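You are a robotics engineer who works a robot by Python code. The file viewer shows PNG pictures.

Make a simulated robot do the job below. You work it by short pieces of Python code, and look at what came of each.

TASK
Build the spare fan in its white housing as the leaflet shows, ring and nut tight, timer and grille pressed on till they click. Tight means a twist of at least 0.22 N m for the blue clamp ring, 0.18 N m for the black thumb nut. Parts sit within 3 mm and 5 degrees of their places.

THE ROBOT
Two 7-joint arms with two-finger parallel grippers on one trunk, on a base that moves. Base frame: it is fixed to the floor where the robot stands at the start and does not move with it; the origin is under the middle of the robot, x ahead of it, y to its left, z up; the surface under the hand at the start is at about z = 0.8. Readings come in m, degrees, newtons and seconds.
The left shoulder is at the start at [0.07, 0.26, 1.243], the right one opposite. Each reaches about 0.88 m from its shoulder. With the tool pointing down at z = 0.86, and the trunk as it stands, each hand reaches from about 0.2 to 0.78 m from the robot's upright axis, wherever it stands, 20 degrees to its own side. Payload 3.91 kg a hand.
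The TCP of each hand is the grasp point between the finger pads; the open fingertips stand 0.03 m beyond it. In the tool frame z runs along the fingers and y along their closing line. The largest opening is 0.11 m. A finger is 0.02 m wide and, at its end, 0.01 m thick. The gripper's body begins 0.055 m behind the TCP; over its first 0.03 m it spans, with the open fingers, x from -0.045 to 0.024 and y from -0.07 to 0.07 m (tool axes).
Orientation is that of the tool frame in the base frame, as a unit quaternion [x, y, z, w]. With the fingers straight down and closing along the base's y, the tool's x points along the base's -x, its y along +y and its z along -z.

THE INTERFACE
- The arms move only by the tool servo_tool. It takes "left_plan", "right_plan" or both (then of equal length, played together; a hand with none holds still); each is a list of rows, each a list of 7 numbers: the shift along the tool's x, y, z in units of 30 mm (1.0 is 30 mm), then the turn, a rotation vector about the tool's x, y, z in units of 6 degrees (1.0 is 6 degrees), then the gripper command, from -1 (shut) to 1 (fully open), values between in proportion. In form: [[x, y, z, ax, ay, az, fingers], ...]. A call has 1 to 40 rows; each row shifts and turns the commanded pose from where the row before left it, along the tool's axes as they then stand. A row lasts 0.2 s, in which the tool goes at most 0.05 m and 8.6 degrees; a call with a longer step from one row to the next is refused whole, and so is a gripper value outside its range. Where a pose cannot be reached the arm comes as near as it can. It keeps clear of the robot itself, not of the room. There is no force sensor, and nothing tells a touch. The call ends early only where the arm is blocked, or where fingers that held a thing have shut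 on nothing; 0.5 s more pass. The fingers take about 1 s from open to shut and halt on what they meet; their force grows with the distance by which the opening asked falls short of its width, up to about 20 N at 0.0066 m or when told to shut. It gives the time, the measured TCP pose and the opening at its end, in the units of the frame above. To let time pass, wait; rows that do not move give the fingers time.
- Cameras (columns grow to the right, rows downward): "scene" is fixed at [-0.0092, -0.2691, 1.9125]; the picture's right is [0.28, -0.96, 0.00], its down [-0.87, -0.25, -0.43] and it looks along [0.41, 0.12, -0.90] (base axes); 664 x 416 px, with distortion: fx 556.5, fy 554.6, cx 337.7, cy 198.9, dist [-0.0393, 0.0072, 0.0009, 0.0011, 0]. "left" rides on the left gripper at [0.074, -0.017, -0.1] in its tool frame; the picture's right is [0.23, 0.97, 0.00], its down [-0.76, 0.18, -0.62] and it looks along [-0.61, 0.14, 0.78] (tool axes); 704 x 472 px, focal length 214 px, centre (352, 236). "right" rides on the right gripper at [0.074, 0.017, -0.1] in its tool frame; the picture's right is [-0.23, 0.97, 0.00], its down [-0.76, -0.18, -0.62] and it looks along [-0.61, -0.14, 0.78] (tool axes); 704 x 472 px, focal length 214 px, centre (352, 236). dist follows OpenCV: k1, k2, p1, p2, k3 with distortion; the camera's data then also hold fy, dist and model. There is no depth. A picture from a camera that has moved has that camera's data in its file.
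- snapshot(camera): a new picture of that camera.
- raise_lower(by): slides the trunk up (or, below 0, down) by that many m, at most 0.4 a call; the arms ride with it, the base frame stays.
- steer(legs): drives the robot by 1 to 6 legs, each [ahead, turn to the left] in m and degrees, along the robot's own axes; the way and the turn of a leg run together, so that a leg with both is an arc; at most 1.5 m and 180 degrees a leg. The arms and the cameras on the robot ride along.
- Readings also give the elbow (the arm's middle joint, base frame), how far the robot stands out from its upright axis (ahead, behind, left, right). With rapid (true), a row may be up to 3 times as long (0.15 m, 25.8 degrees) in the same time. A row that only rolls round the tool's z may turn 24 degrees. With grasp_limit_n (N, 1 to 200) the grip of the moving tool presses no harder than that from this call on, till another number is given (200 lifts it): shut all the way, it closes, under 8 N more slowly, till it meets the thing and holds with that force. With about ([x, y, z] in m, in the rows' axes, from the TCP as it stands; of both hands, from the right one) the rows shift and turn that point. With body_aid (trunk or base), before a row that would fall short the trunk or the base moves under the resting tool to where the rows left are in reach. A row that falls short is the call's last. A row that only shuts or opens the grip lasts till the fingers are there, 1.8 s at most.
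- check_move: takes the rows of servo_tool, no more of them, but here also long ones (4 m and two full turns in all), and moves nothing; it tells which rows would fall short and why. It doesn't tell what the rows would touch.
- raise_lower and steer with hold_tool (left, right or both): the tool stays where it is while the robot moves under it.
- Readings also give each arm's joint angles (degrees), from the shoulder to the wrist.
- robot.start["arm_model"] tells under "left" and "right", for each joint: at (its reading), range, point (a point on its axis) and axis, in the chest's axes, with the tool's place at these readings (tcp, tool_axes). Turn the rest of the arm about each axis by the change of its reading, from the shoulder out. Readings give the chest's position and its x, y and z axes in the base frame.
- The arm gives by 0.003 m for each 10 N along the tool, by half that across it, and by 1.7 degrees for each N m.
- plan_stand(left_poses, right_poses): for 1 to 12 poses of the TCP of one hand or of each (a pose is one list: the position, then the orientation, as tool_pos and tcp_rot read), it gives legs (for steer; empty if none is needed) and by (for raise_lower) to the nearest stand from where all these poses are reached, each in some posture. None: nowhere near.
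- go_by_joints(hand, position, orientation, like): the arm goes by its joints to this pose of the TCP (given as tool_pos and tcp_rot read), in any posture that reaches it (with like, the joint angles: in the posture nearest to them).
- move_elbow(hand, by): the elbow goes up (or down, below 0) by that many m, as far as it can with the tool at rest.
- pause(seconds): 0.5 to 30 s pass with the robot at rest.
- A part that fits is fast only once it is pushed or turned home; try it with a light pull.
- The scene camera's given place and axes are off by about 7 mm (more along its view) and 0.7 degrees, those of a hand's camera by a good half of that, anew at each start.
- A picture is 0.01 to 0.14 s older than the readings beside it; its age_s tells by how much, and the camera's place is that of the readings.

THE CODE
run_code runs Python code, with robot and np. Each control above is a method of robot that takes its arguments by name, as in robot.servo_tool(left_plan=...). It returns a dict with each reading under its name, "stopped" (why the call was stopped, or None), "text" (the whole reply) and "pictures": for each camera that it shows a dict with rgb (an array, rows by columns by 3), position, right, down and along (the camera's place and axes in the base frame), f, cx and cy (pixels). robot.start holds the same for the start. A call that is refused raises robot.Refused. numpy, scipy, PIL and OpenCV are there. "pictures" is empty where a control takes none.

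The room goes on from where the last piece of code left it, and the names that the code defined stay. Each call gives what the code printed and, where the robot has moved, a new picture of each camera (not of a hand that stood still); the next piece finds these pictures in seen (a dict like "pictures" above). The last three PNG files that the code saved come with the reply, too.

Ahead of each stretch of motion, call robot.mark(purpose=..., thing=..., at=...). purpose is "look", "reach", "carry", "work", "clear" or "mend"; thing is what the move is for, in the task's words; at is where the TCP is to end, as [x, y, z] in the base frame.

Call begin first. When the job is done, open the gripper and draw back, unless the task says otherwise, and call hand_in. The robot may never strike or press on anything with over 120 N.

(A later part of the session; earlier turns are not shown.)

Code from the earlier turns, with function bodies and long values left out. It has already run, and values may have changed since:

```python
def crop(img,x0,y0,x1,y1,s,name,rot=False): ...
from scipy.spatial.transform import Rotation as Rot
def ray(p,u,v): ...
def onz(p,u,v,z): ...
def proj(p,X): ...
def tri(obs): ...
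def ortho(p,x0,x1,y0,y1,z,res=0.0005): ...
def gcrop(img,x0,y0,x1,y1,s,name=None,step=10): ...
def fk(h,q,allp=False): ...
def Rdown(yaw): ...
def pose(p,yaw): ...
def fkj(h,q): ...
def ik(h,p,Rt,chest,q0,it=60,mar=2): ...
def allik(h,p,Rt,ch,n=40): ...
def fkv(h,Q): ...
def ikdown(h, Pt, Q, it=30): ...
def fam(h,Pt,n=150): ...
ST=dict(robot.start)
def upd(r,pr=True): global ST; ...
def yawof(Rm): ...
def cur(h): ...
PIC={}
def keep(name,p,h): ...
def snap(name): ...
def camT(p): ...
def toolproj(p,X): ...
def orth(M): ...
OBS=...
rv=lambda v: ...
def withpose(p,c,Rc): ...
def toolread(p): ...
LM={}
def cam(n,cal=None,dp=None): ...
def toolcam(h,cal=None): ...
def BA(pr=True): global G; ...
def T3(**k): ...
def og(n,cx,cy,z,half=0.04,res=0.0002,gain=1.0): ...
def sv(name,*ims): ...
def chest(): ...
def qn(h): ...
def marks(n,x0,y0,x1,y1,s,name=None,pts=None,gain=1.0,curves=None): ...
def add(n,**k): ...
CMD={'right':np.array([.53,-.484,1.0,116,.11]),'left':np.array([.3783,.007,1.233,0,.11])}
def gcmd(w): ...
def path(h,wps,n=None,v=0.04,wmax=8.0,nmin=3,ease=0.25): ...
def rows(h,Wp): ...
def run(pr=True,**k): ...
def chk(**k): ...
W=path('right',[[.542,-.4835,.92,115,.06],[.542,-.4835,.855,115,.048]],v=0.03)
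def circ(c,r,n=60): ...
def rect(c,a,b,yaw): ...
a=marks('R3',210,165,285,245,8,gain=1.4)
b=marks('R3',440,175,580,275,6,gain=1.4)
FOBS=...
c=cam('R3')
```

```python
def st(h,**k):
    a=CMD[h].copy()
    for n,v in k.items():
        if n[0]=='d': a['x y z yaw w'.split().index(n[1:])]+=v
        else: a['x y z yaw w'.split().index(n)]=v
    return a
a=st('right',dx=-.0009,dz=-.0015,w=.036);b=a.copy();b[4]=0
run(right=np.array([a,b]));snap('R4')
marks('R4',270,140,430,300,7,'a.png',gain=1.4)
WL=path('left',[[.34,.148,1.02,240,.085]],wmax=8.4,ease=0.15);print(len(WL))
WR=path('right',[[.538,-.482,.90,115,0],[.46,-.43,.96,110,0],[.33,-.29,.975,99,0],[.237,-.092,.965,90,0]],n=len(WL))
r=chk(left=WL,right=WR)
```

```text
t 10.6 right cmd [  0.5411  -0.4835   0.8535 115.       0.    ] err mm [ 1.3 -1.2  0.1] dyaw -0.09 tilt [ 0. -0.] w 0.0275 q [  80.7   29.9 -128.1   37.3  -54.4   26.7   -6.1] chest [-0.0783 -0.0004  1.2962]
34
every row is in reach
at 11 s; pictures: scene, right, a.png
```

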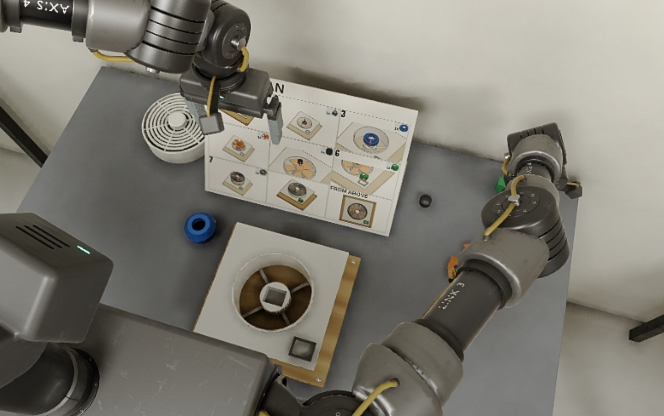

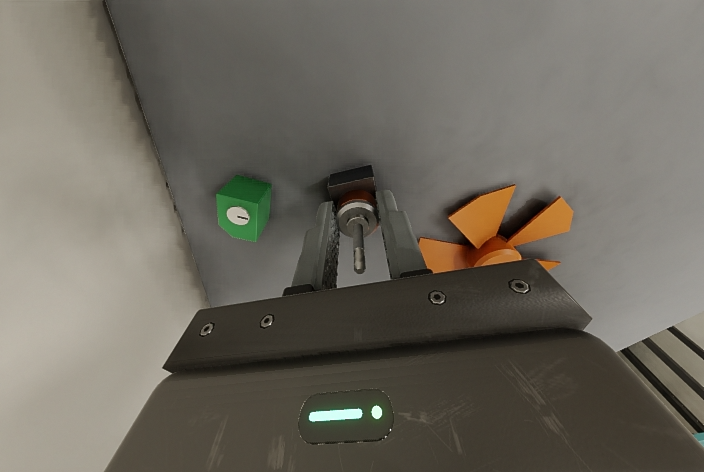

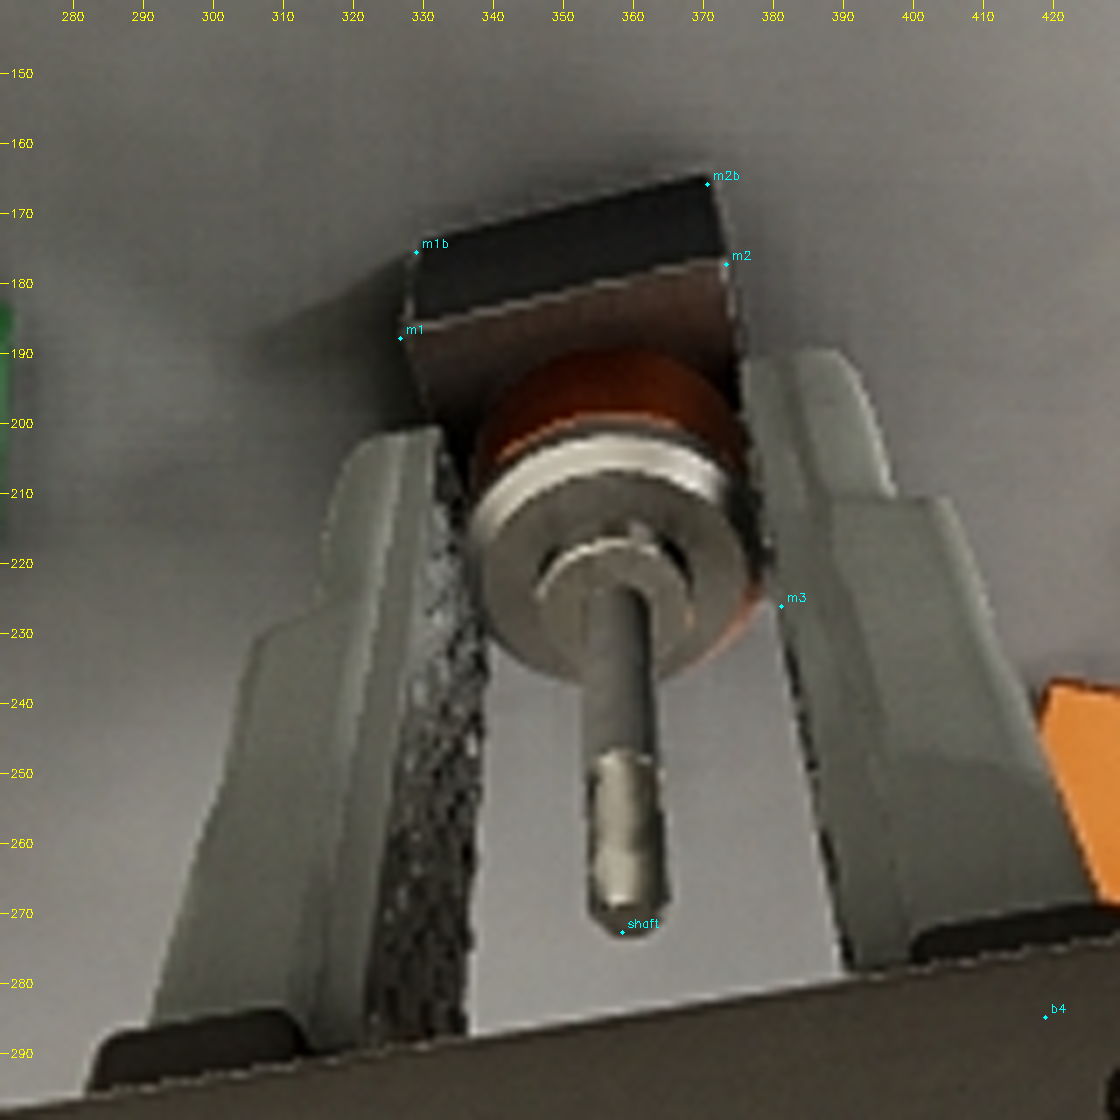

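```python
robot.mark(purpose='carry',thing='motor',at=[0.234,-0.061,0.88])
run(left=WL,right=WR);snap('R5');snap('L5');snap('S5');
```

```text
t 15.3 left cmd [  0.34    0.148   1.02  240.      0.085] err mm [ 13.2 -55.2  83.3] dyaw -92.16 tilt [ 0. -0.] w 0.0929 q [ 120.8   11.4 -116.4  119.2  -58.4   17.1  -16.6] chest [-0.0782 -0.0002  1.2935]
t 15.3 right cmd [ 0.237 -0.092  0.965 90.     0.   ] err mm [  88.5 -191.8    9.2] dyaw 8.76 tilt [0.16 0.01] w 0.0 q [  97.8   43.2 -114.9  128.3  -71.    -7.7   73.7] chest [-0.0782 -0.0002  1.2935]
!! time: 15.3
left_tool_pos: [0.3532, 0.0928, 1.1033]
left_tcp_rot: [0.961, -0.277, 0.0, 0.0]
left_gripper_width: 0.0929
left_joint angles: [120.8, 11.4, -116.4, 119.2, -58.4, 17.1, -16.6]
left_elbow: [0.3235, 0.3079, 1.4732]
right_tool_pos: [0.3255, -0.2838, 0.9742]
right_tcp_rot: [0.759, -0.651, 0.001, -0.001]
right_gripper_width: 0.0
right_joint angles: [97.8, 43.2, -114.9, 128.3, -71.0, -7.7, 73.7]
right_elbow: [0.2835, -0.498, 1.3214]
left joints allow a turn about the tool's z of: [160.0, -190.0]
right joints allow a turn about the tool's z of: [100.0, -240.0]
trunk travel left (down, up): [-0.804, 0.136]
robot x, y, heading: [-0.0818, 0.0001, -0.1]
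stands out: [0.529, 0.284, 0.383, 0.576]
chest position: [-0.0782, -0.0002, 1.2935]
chest axes: [[1.0, -0.0007, -0.0001], [0.0007, 1.0, 0.0007], [0.0001, -0.0007, 1.0]]
stopped in row 21 (right hand): the held thing left the tool; the commanded pose is now the measured one
at 15 s; pictures: scene, right, left
```

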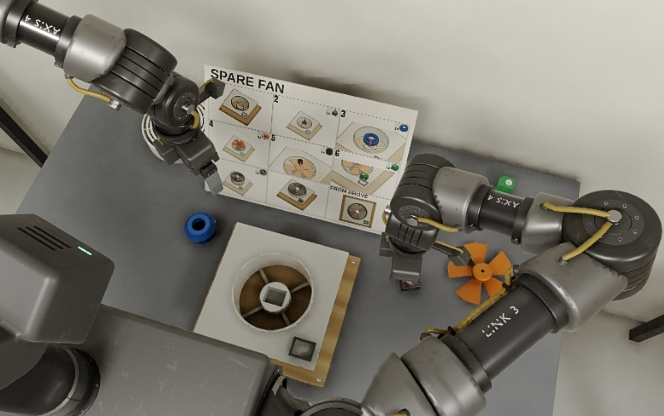

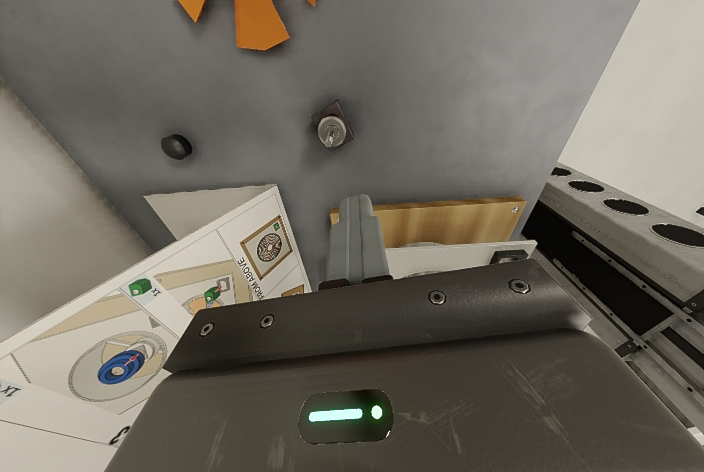

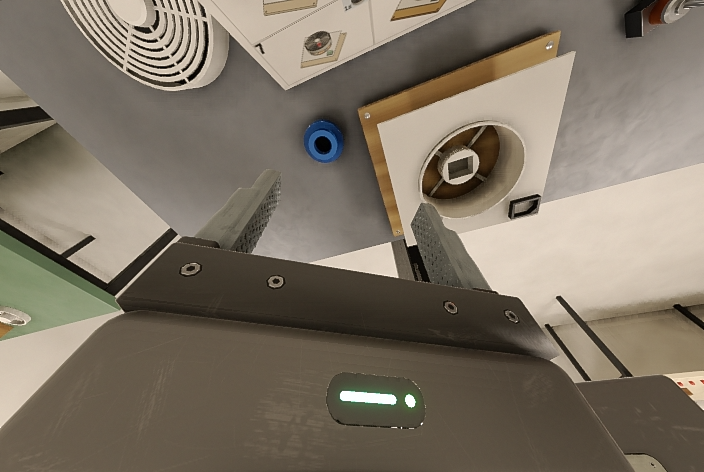

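```python
def resync(h,w):
    p,Rm=cur(h);y=yawof(Rm);return np.r_[p,y,w]
CMD['right']=resync('right',0);CMD['left']=resync('left',.093);print(CMD)
print(WL[18:22],WR[18:22])
marks('L5',355,25,585,245,6,'a.png')
marks('L5',430,135,490,195,16,'b.png',pts={})
a=marks('R5',300,90,365,160,12,gain=1.5);b=marks('L5',615,0,704,50,8,gain=1.3);sv('c.png',a,b)
```

```text
{'right': array([ 0.3255, -0.2838,  0.9742, 98.7601,  0.    ]), 'left': array([  0.3532,   0.0928,   1.1033, 147.8417,   0.093 ])}
[[  0.3565   0.0873   1.1116 136.7502   0.0958]
 [  0.3552   0.0922   1.1043 145.0547   0.0949]
 [  0.3538   0.0971   1.0969 153.3592   0.094 ]
 [  0.3525   0.102    1.0895 161.6637   0.0932]] [[  0.3426  -0.3082   0.9748 100.149    0.    ]
 [  0.3298  -0.2897   0.975   98.9797   0.    ]
 [  0.3177  -0.2706   0.9749  97.8732   0.    ]
 [  0.3062  -0.2512   0.9747  96.8064   0.    ]]
at 15 s; pictures: a.png, b.png, c.png
```

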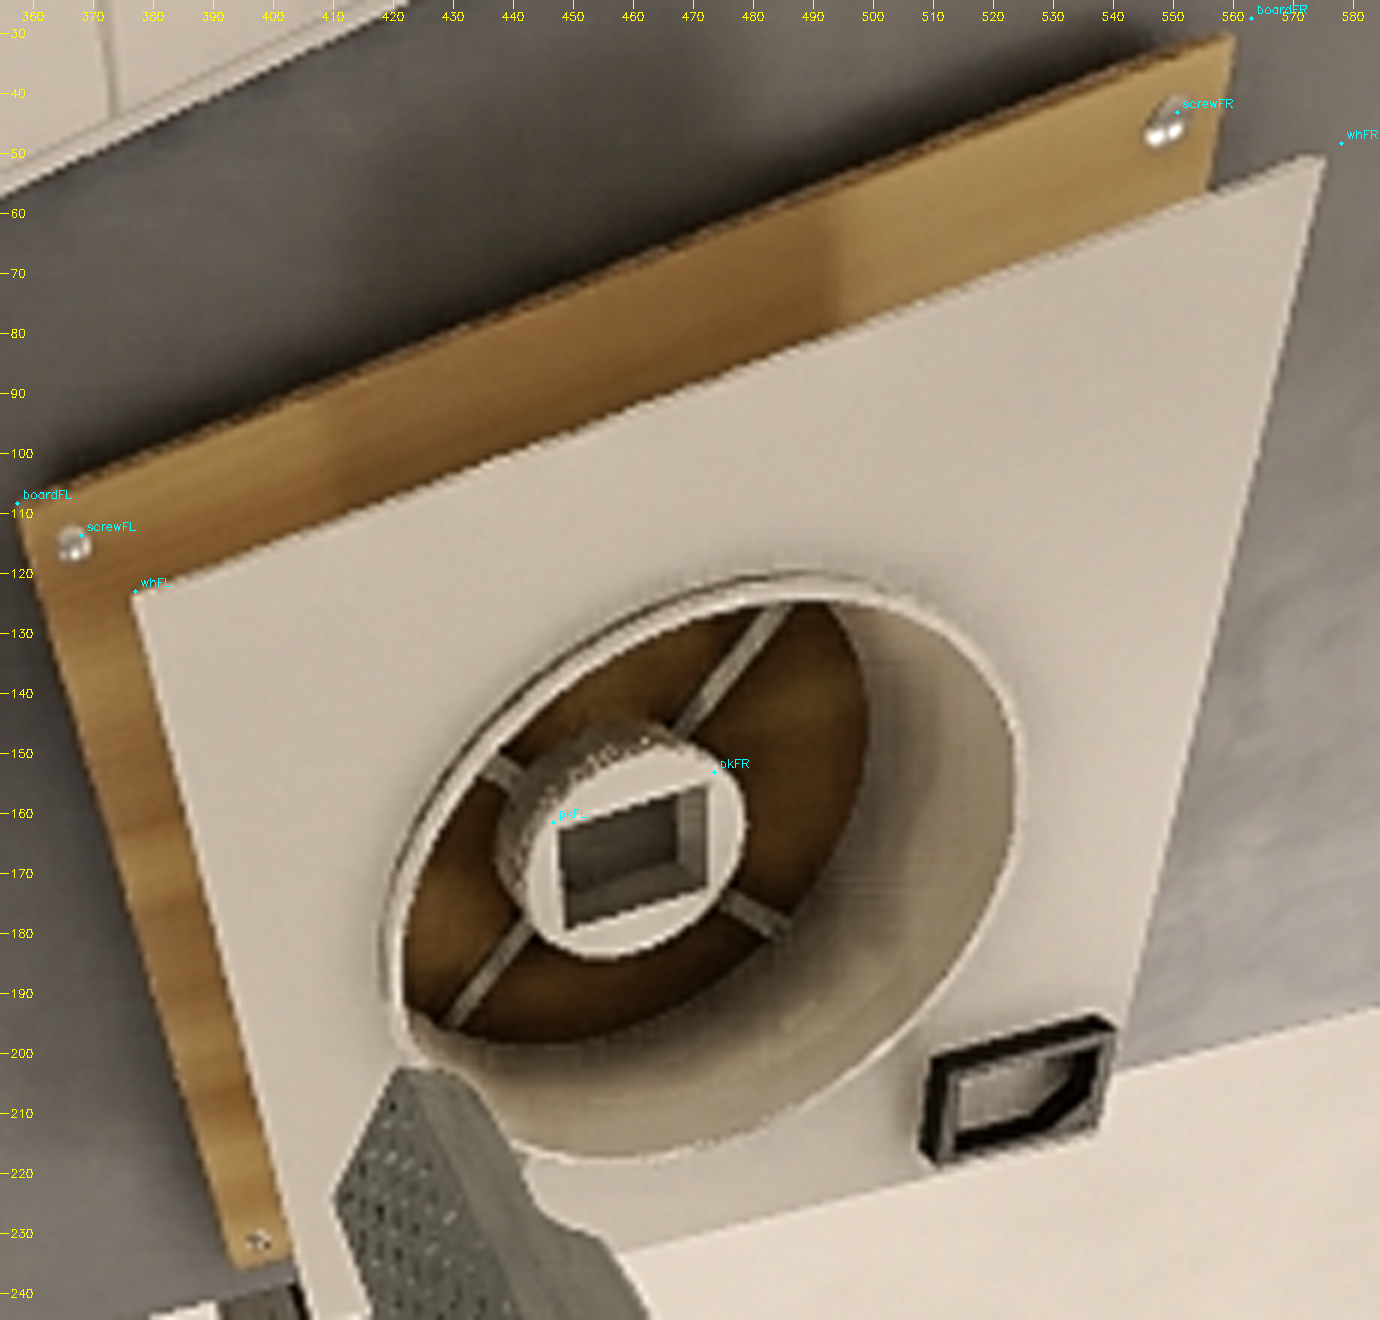

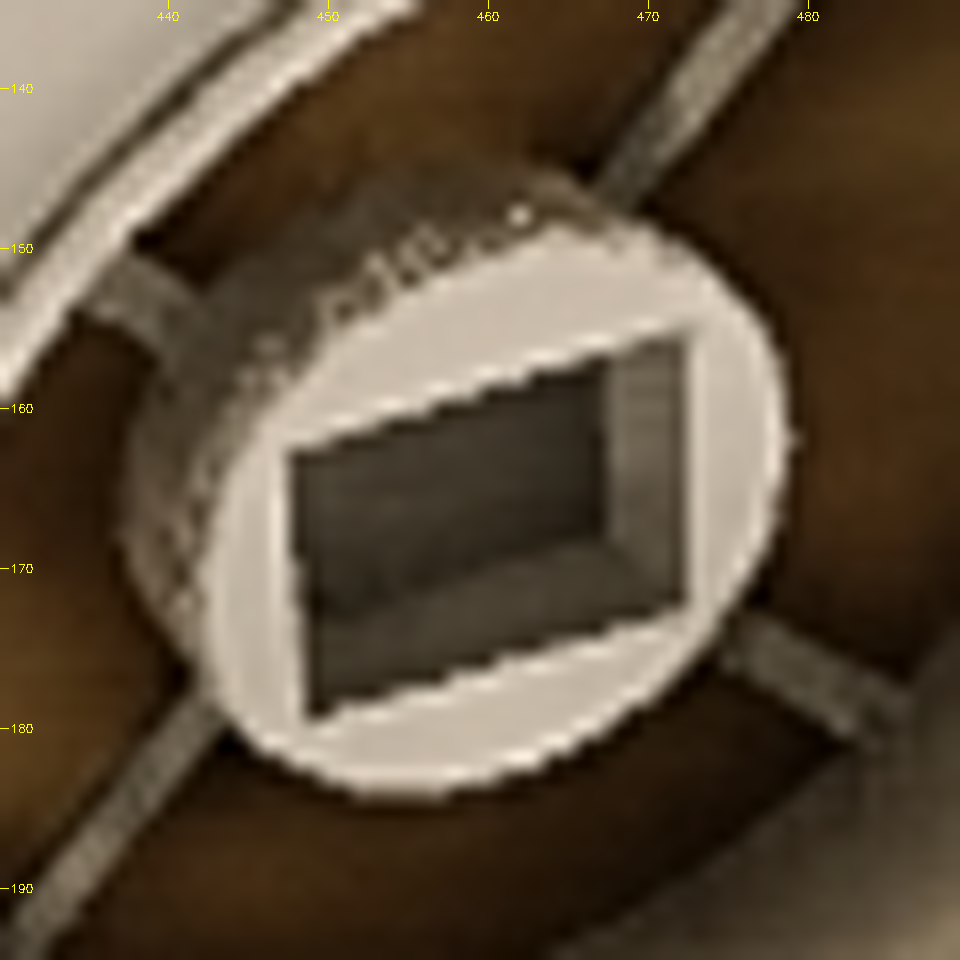

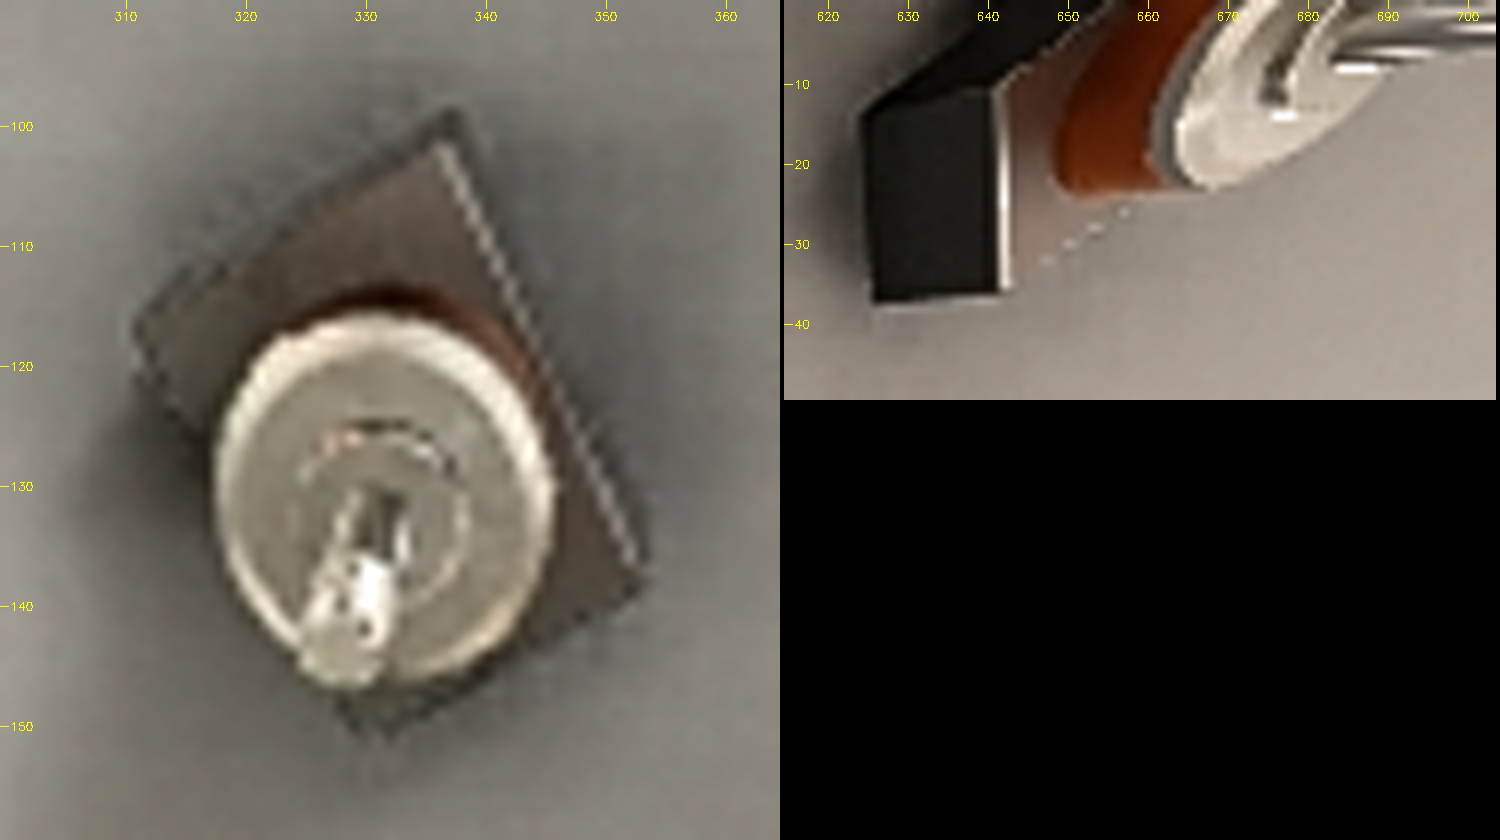

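```python
snap('L5b');snap('R5b');print(ST['time'],PIC['L5']['position'],PIC['L5b']['position'],np.abs(PIC['L5']['rgb'].astype(float)-PIC['L5b']['rgb']).mean())
add('L5',whFL=(376.5,123.6),whFR=(575.7,50.4),screwFR=(548.7,45),screwFL=(366.7,115),boardFR=(560.6,30.3),boardFL=(357.2,109.6),pkFL=(447.3,162.7),pkFR=(472.6,155),pkNR=(472.7,172.2),pkNL=(448.7,179.6),
 soFL=(511.6,202.2),soFR=(541,195.8),soNR=(537.8,213.2),soNL=(510.8,219.5),screwNL=(397.5,231.3))
add('S1',pkNR=(281.3,306.3),pkNL=(261.8,300.5),soFL=(293.6,335.5),soFR=(315.5,342.2),soNR=(310,360.6),soNL=(287.8,354.3))
a=marks('R5',320,190,550,275,6,'a.png')
marks('L5',295,110,355,172,14,'b.png')
marks('L5',50,0,300,110,5,'c.png');
```

```text
15.3 [0.4252 0.0671 1.2033] [0.4252 0.0671 1.2033] 1.3303891002182846
at 15 s; pictures: a.png, b.png, c.png
```

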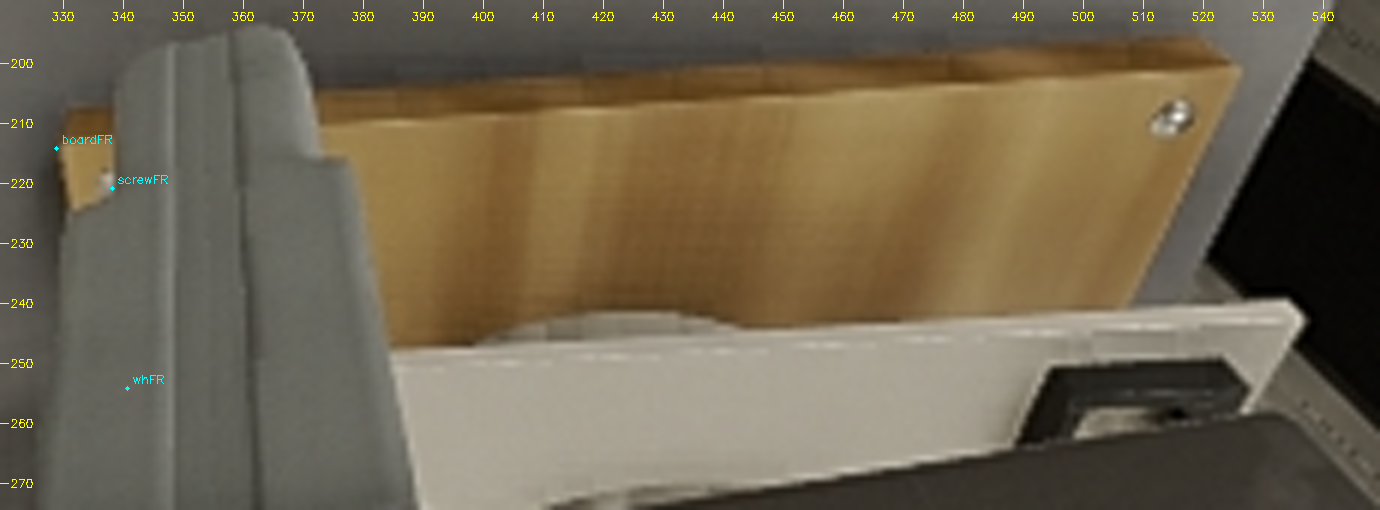

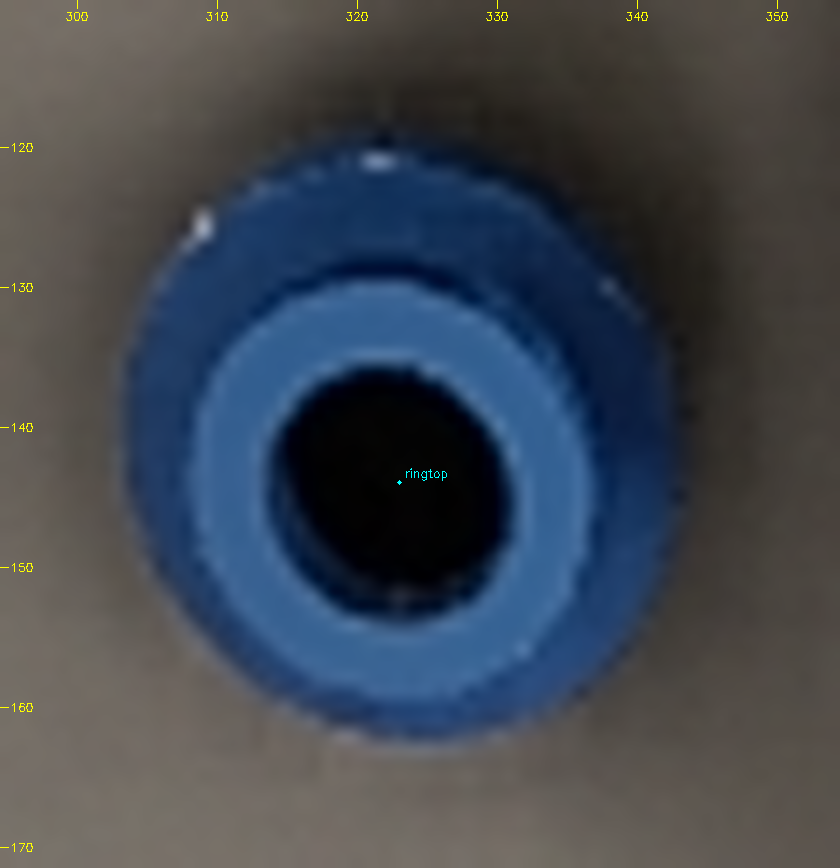

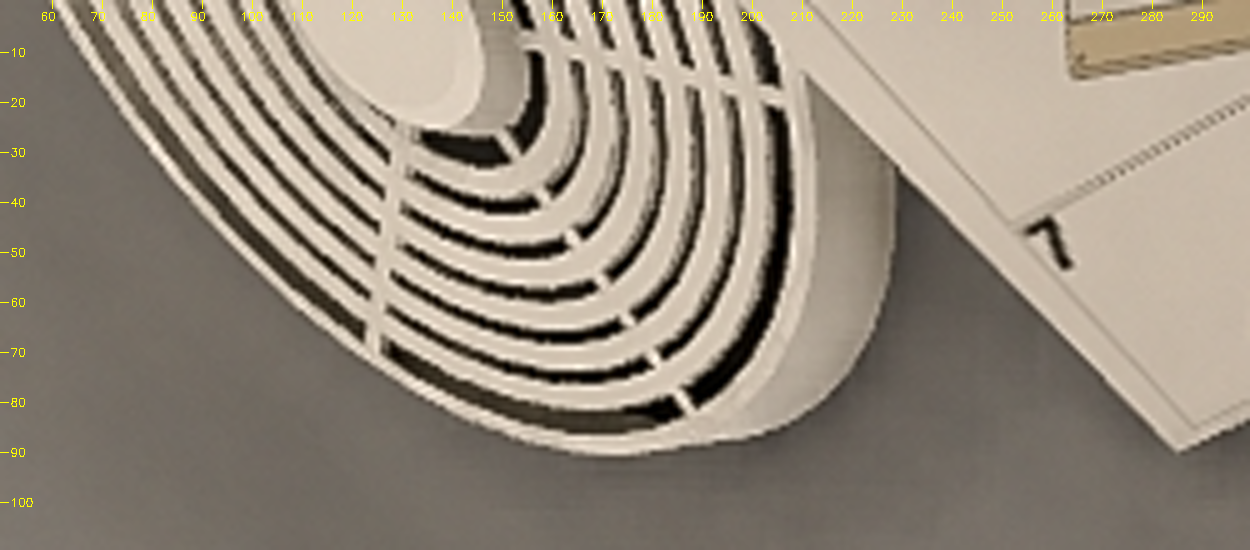

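```python
add('L5',ringtop=(322.5,144.6));add('R5',boardFR=(329.3,213.5),soFR=(493.4,255),n1=(329.7,152),n2=(353.2,138.6));add('L5',n1=(641,10),n2=(642.3,36.2))
BA()
c=cam('R5')
Q=np.array([onz(c,*uv,0.822) for uv in [(310.3,119.3),(336.4,101.2),(353.2,138.6),(329.7,152)]]);print(Q,Q.mean(0),[ (np.linalg.norm(d).round(4),np.degrees(np.arctan2(d[1],d[0])).round(1)) for d in np.roll(Q,-1,0)-Q])
print(onz(c,327.8,143.6,0.8823),onz(c,331.3,131,0.84))
o,d=ray(cam('L5'),467.3,167.8);X=LM['pkNR'];t=(X-o)[:2]@d[:2]/(d[:2]@d[:2]);print('pocket floor',o+t*d)
marks('S5',180,290,350,400,8,'a.png');
```

```text
cost 62.5107586526002 214
scene [-0.5281  5.6624  4.3529] [-0.1682 -0.1212  0.0237] sd [4.5 3.4 2.4] [0.23 0.17 0.09]
left [-2.9369  1.6054  0.0473] [-0.0818 -0.1908 -0.1707] sd [0.4 0.2 0.8] [0.08 0.07 0.04]
right [ 2.411  -3.6701  1.0532] [0.3358 0.2167 0.1953] sd [0.4 0.2 0.8] [0.09 0.07 0.05]
G [ 0.0097  0.03    0.0007  0.0237 -0.0637  0.0251  0.0458] fres 1.2455994982288985
L0 [ 0.2  0.3 -0.1] [ 0.   -0.03  0.01]; L1 [-0.1 -0.1  0.4] [-0.09  0.01  0.02]; L5 [ 0.2 -0.2 -0.1] [-0.03 -0.11 -0.  ]; R0 [ 0.2  0.2 -0.2] [ 0.02 -0.   -0.  ]; R1 [ 0.   0.5 -0.2] [ 0.04 -0.01  0.01]; R2 [ 0.  -0.1 -0.5] [-0.05 -0.04 -0.01]; R3 [-0.3 -0.2 -0.3] [ 0.04  0.   -0.04]; R5 [-0.1 -0.4  1.4] [0.03 0.02 0.1 ]; 
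imphole [ 0.4074 -0.4487  0.8238] [0.5 0.5 1.2] {}
b1 [ 0.3537 -0.4052  0.8021] [0.5 0.5 1.3] {}
b2 [ 0.3782 -0.3857  0.8115] [0.5 0.5 1.2] {}
b3 [ 0.4322 -0.3841  0.8027] [0.5 0.5 1.2] {}
b4 [ 0.4577 -0.4013  0.8119] [0.5 0.5 1.2] {}
b5 [ 0.4675 -0.4817  0.8112] [0.5 0.5 1.1] {}
b6 [ 0.4253 -0.5153  0.8025] [0.5 0.5 1.1] {}
b7 [ 0.3943 -0.5163  0.8113] [0.5 0.5 1.1] {}
b8 [ 0.3494 -0.486   0.8024] [0.5 0.5 1.1] {}
tabFR [ 0.6856 -0.6289  0.8001] [1.2 1.6 1.8] {}
whFL [0.351  0.0573 0.8769] [0.5 0.6 2. ] {}
whFR [ 0.3506 -0.1788  0.8772] [0.4 0.5 1.1] {}
screwFR [ 0.3554 -0.1885  0.8169] [0.4 0.5 1.2] {}
screwFL [0.3558 0.0663 0.818 ] [0.6 0.7 3.4] {}
boardFR [ 0.3671 -0.2004  0.8163] [0.4 0.5 1.1] {}
boardFL [0.3674 0.0789 0.8174] [0.6 0.7 1.5] {}
ringtop [0.3392 0.149  0.8285] [0.6 1.  2.6] {}
knob [0.5575 0.2866 0.856 ] [3.3 4.6 7.2] {}
shaft [ 0.542  -0.4825  0.882 ] [0.4 0.5 1. ] {}
dial [ 0.6198 -0.4671  0.8334] [0.5 0.5 1.1] {}
pkFL [ 0.2491 -0.0401  0.8462] [0.6 0.6 1.8] {'L1': 0.8}
pkFR [ 0.2495 -0.0807  0.8466] [0.6 0.6 1.8] {}
leafBR [ 0.4346 -0.245   0.8039] [1.  0.9 2.6] {}
m1 [ 0.5643 -0.4943  0.8222] [0.5 1.  2.4] {}
m2 [ 0.536  -0.5074  0.8219] [0.6 0.8 2.4] {}
m3 [ 0.5203 -0.4722  0.8231] [0.6 1.  2. ] {}
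m1b [ 0.5643 -0.4941  0.8012] [0.5 1.1 3. ] {}
m2b [ 0.5364 -0.5078  0.8028] [0.6 0.9 3. ] {}
t1 [ 0.6329 -0.4795  0.8305] [0.9 1.  1.8] {}
t2 [ 0.6074 -0.4776  0.8307] [0.5 0.5 1.1] {}
t3 [ 0.6102 -0.4441  0.8314] [0.5 0.6 1.1] {}
t4 [ 0.627  -0.445   0.8313] [0.9 1.2 1.8] {}
t5 [ 0.6338 -0.4575  0.834 ] [0.9 1.2 1.8] {}
t1b [ 0.6325 -0.4795  0.7992] [1.1 1.1 2.6] {}
t2b [ 0.6074 -0.4774  0.8001] [0.5 0.5 1.2] {}
pkNR [ 0.2173 -0.0811  0.8453] [0.8 0.7 1.7] {}
pkNL [ 0.2172 -0.0409  0.8463] [0.8 0.7 1.8] {}
soFL [ 0.1633 -0.1269  0.8847] [0.8 0.7 1.5] {}
soFR [ 0.1638 -0.1695  0.8854] [0.8 0.7 1.3] {'L5': 1.2, 'R5': 1.1}
soNR [ 0.1282 -0.1697  0.8884] [0.8 0.8 1.5] {}
soNL [ 0.1277 -0.1278  0.8874] [0.9 0.8 1.5] {}
screwNL [0.5154 0.0678 1.319 ] [0.8 0.8 0.6] {}
n1 [ 0.3552 -0.2865  0.8209] [0.6 0.6 1.3] {}
n2 [ 0.3263 -0.2988  0.821 ] [0.5 0.6 1.3] {}
[[ 0.3699 -0.3215  0.822 ]
 [ 0.3407 -0.3356  0.822 ]
 [ 0.3263 -0.2991  0.822 ]
 [ 0.3542 -0.2867  0.822 ]] [ 0.3478 -0.3107  0.822 ] [(np.float64(0.0325), np.float64(-154.3)), (np.float64(0.0392), np.float64(111.5)), (np.float64(0.0306), np.float64(24.0)), (np.float64(0.0382), np.float64(-65.6))]
[ 0.3476 -0.3116  0.8823] [ 0.3476 -0.3124  0.84  ]
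pocket floor [ 0.217  -0.0808  0.824 ]
at 15 s; pictures: a.png
```

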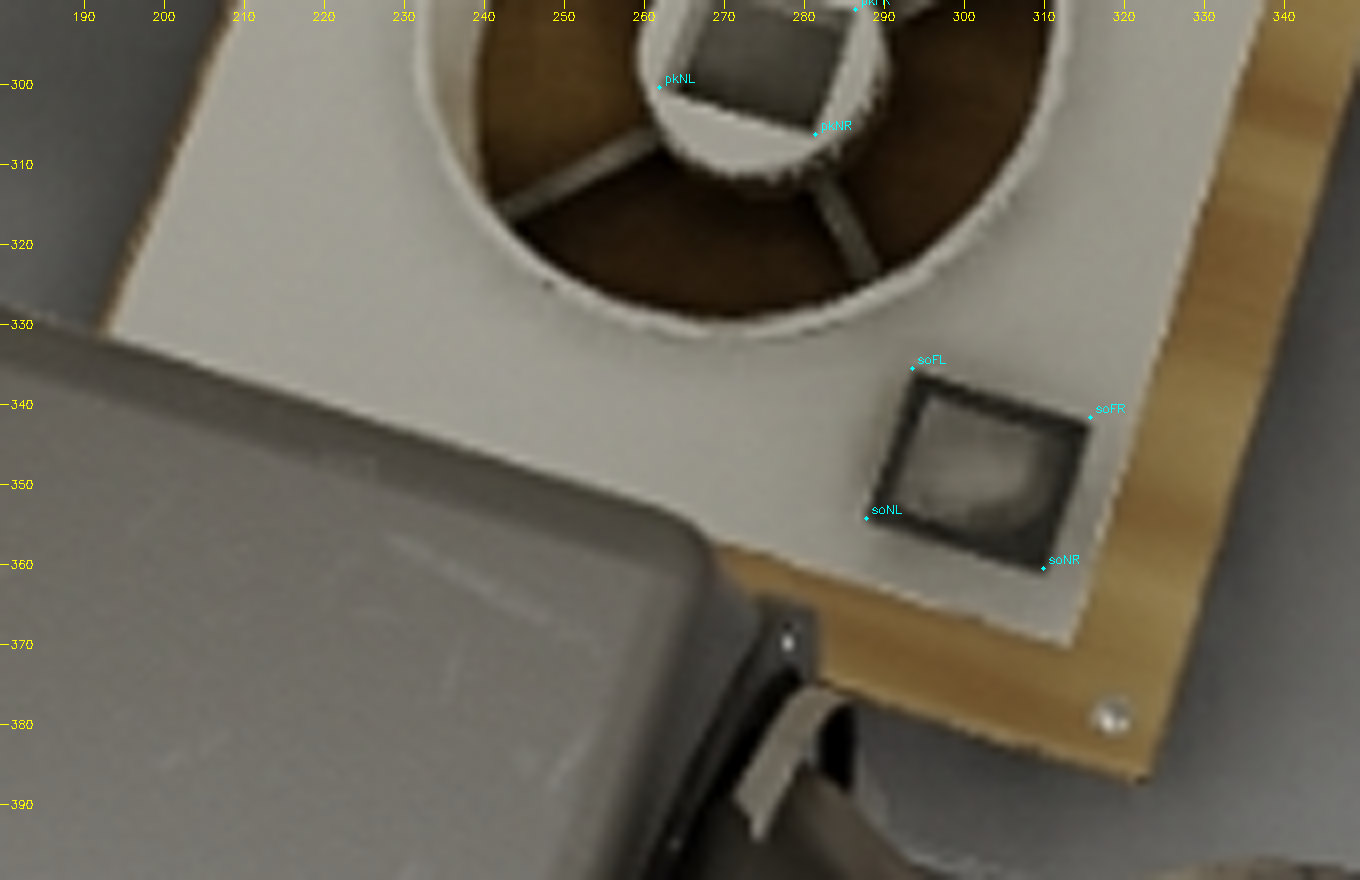

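```python
del OBS['screwNL'],LM['screwNL']
add('S5',screwNR=(318.4,379),boardNR=(323,387),whNR=(313.6,370.5));add('R5',screwNR=(514.8,209.3),boardNR=(526.7,201),whNR=(537.3,242.5))
robot.mark(purpose='mend',thing='motor',at=[0.3476,-0.3116,0.84])
W=path('right',[[.346,-.3095,.925,113,.05],[.3474,-.3116,.89,114,.05],[.3474,-.3116,.8395,114,.05]],v=0.028);W[:,4]=.05
run(right=W);snap('R6')
marks('R6',270,150,430,310,7,'a.png',gain=1.4,curves=[rect([.3476,-.3116,.822],.031,.039,24)]);
```

```text
t 17.4 right cmd [  0.3474  -0.3116   0.8395 114.       0.05  ] err mm [ 0.8  2.4 -0.3] dyaw -0.17 tilt [0.38 0.16] w 0.0505 q [  81.    42.6 -119.7  108.2  -57.   -17.1   38.4] chest [-0.0775  0.001   1.2941]
at 17 s; pictures: scene, right, a.png
```

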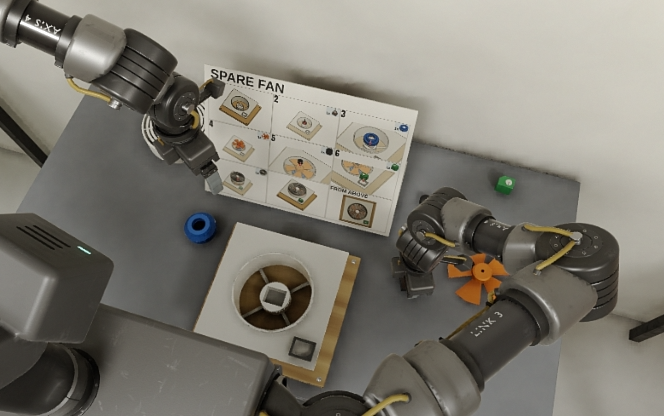

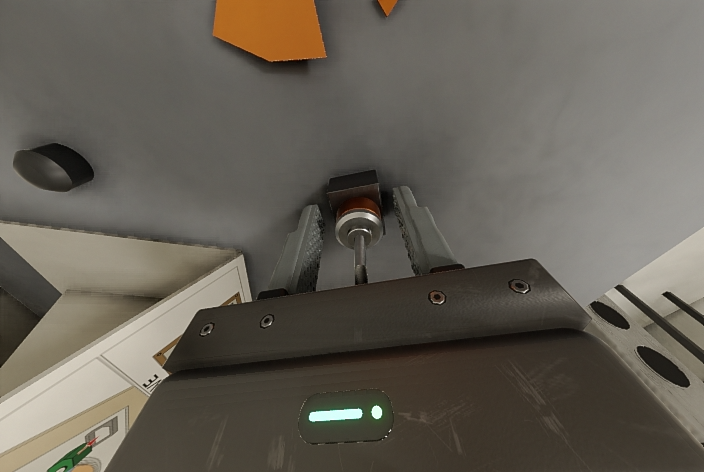

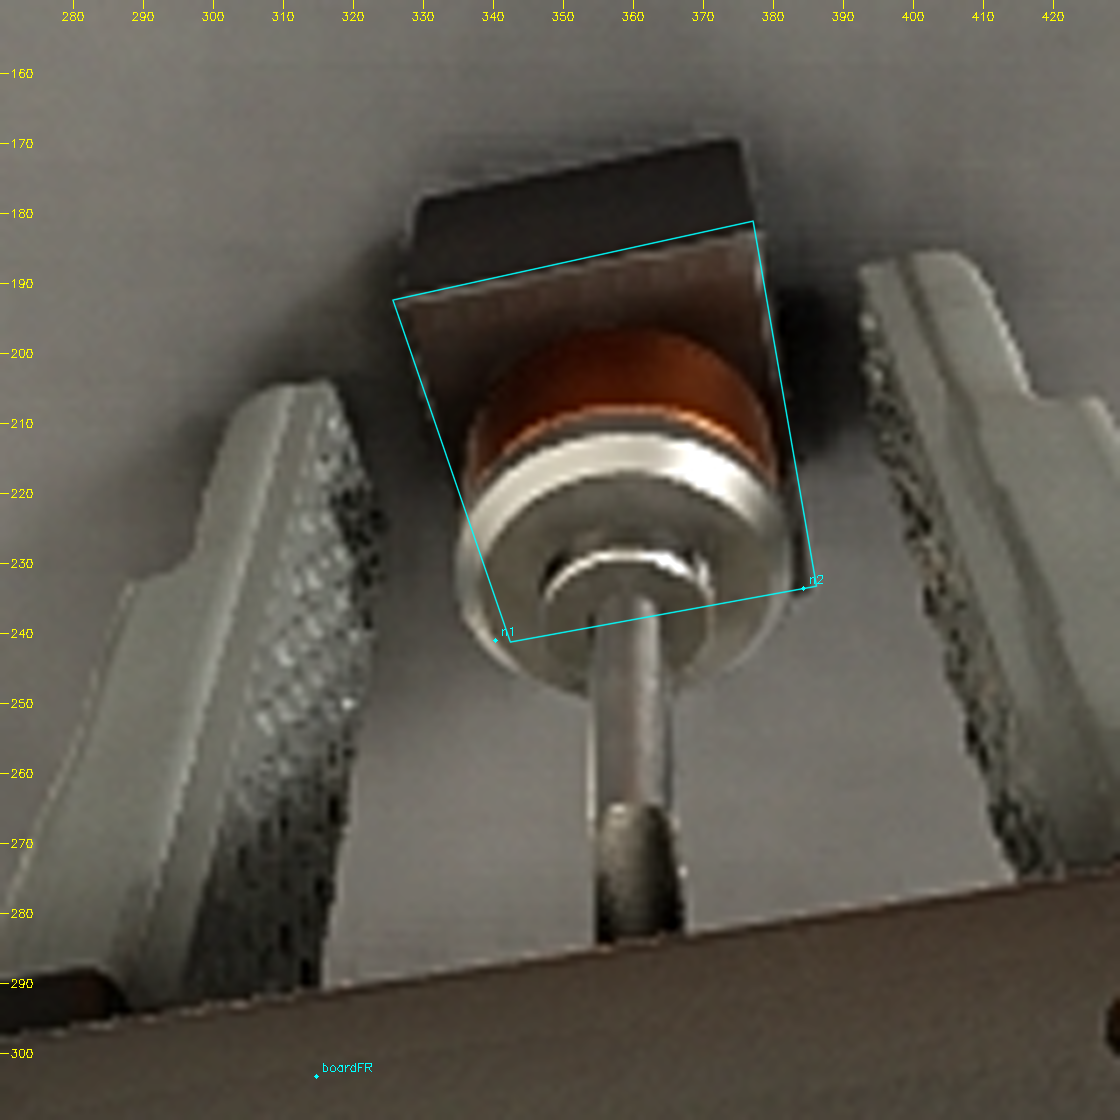

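```python
CMD['right'][:3]+=[.0004,.001,.0005]
a=st('right',dx=.0002,dy=-.0015,w=.038);b=a.copy();b[4]=0
run(right=np.array([a,b]));snap('R7')
run(right=path('right',[st('right',dz=.03)],n=4));snap('R8')
sv('a.png',marks('R7',305,155,410,290,7,gain=1.4),marks('R8',305,155,410,290,7,gain=1.4))
```

```text
t 18.9 right cmd [  0.348   -0.3121   0.84   114.       0.    ] err mm [ 0.8  2.8 -0.7] dyaw 0.08 tilt [0.22 0.13] w 0.0316 q [  81.    42.7 -119.7  108.   -57.1  -17.1   37.9] chest [-0.0773  0.0007  1.2941]
t 20.8 right cmd [  0.348   -0.3121   0.87   114.       0.    ] err mm [ 0.6 -0.1  0.6] dyaw 0.08 tilt [0.22 0.13] w 0.0316 q [  84.6   44.  -118.5  111.9  -60.8  -15.4   40.7] chest [-0.0772  0.0007  1.2941]
at 21 s; pictures: scene, right, a.png
```

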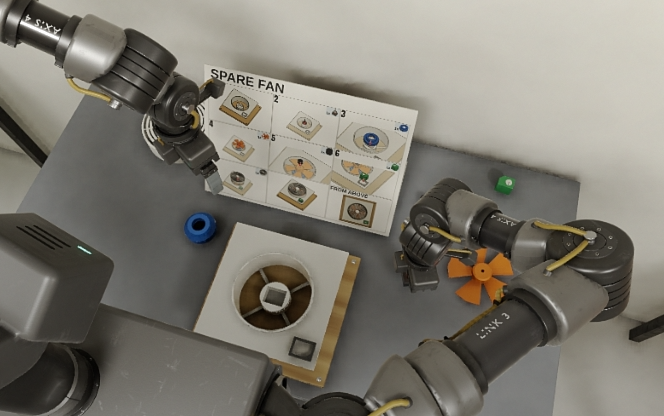

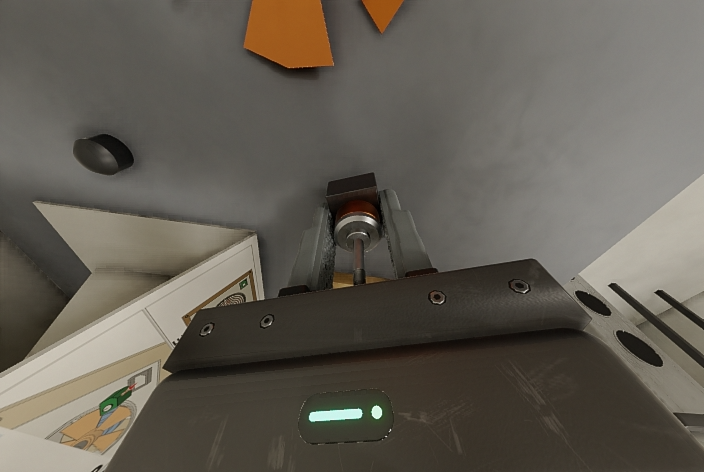

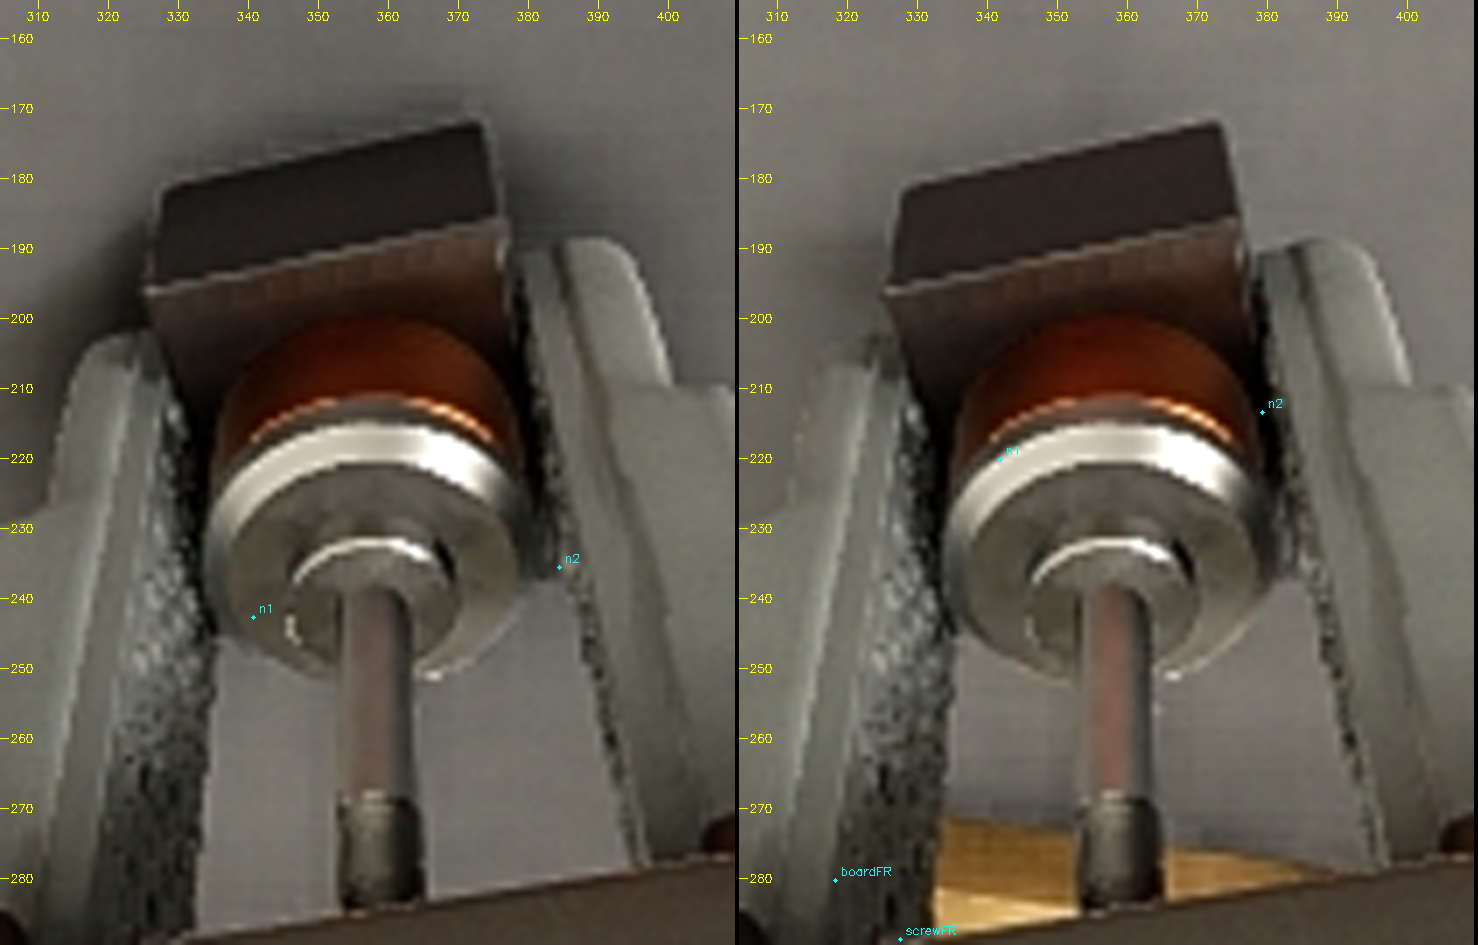

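```python
robot.mark(purpose='carry',thing='motor',at=[0.2333,-0.0607,0.877])
W=path('right',[[.340,-.298,.925,112,0],[.30,-.22,.948,103,0],[.245,-.115,.945,92,0],[.2333,-.083,.925,90,0]],v=0.03)
r=chk(right=W)
if 'every row' in r['text']:
    run(right=W);snap('R9');snap('L9');snap('S9')
    marks('R9',300,150,420,290,9,'a.png',gain=1.2)
```

```text
every row is in reach
t 23.9 right cmd [ 0.2333 -0.083   0.925  90.      0.    ] err mm [-1.9 -1.  -1.4] dyaw 0.24 tilt [ 0.16 -0.16] w 0.0316 q [  89.3    2.7 -116.5  130.7  -70.   -17.5  124.7] chest [-0.0779  0.0003  1.2925]
at 24 s; pictures: scene, right, a.png
```

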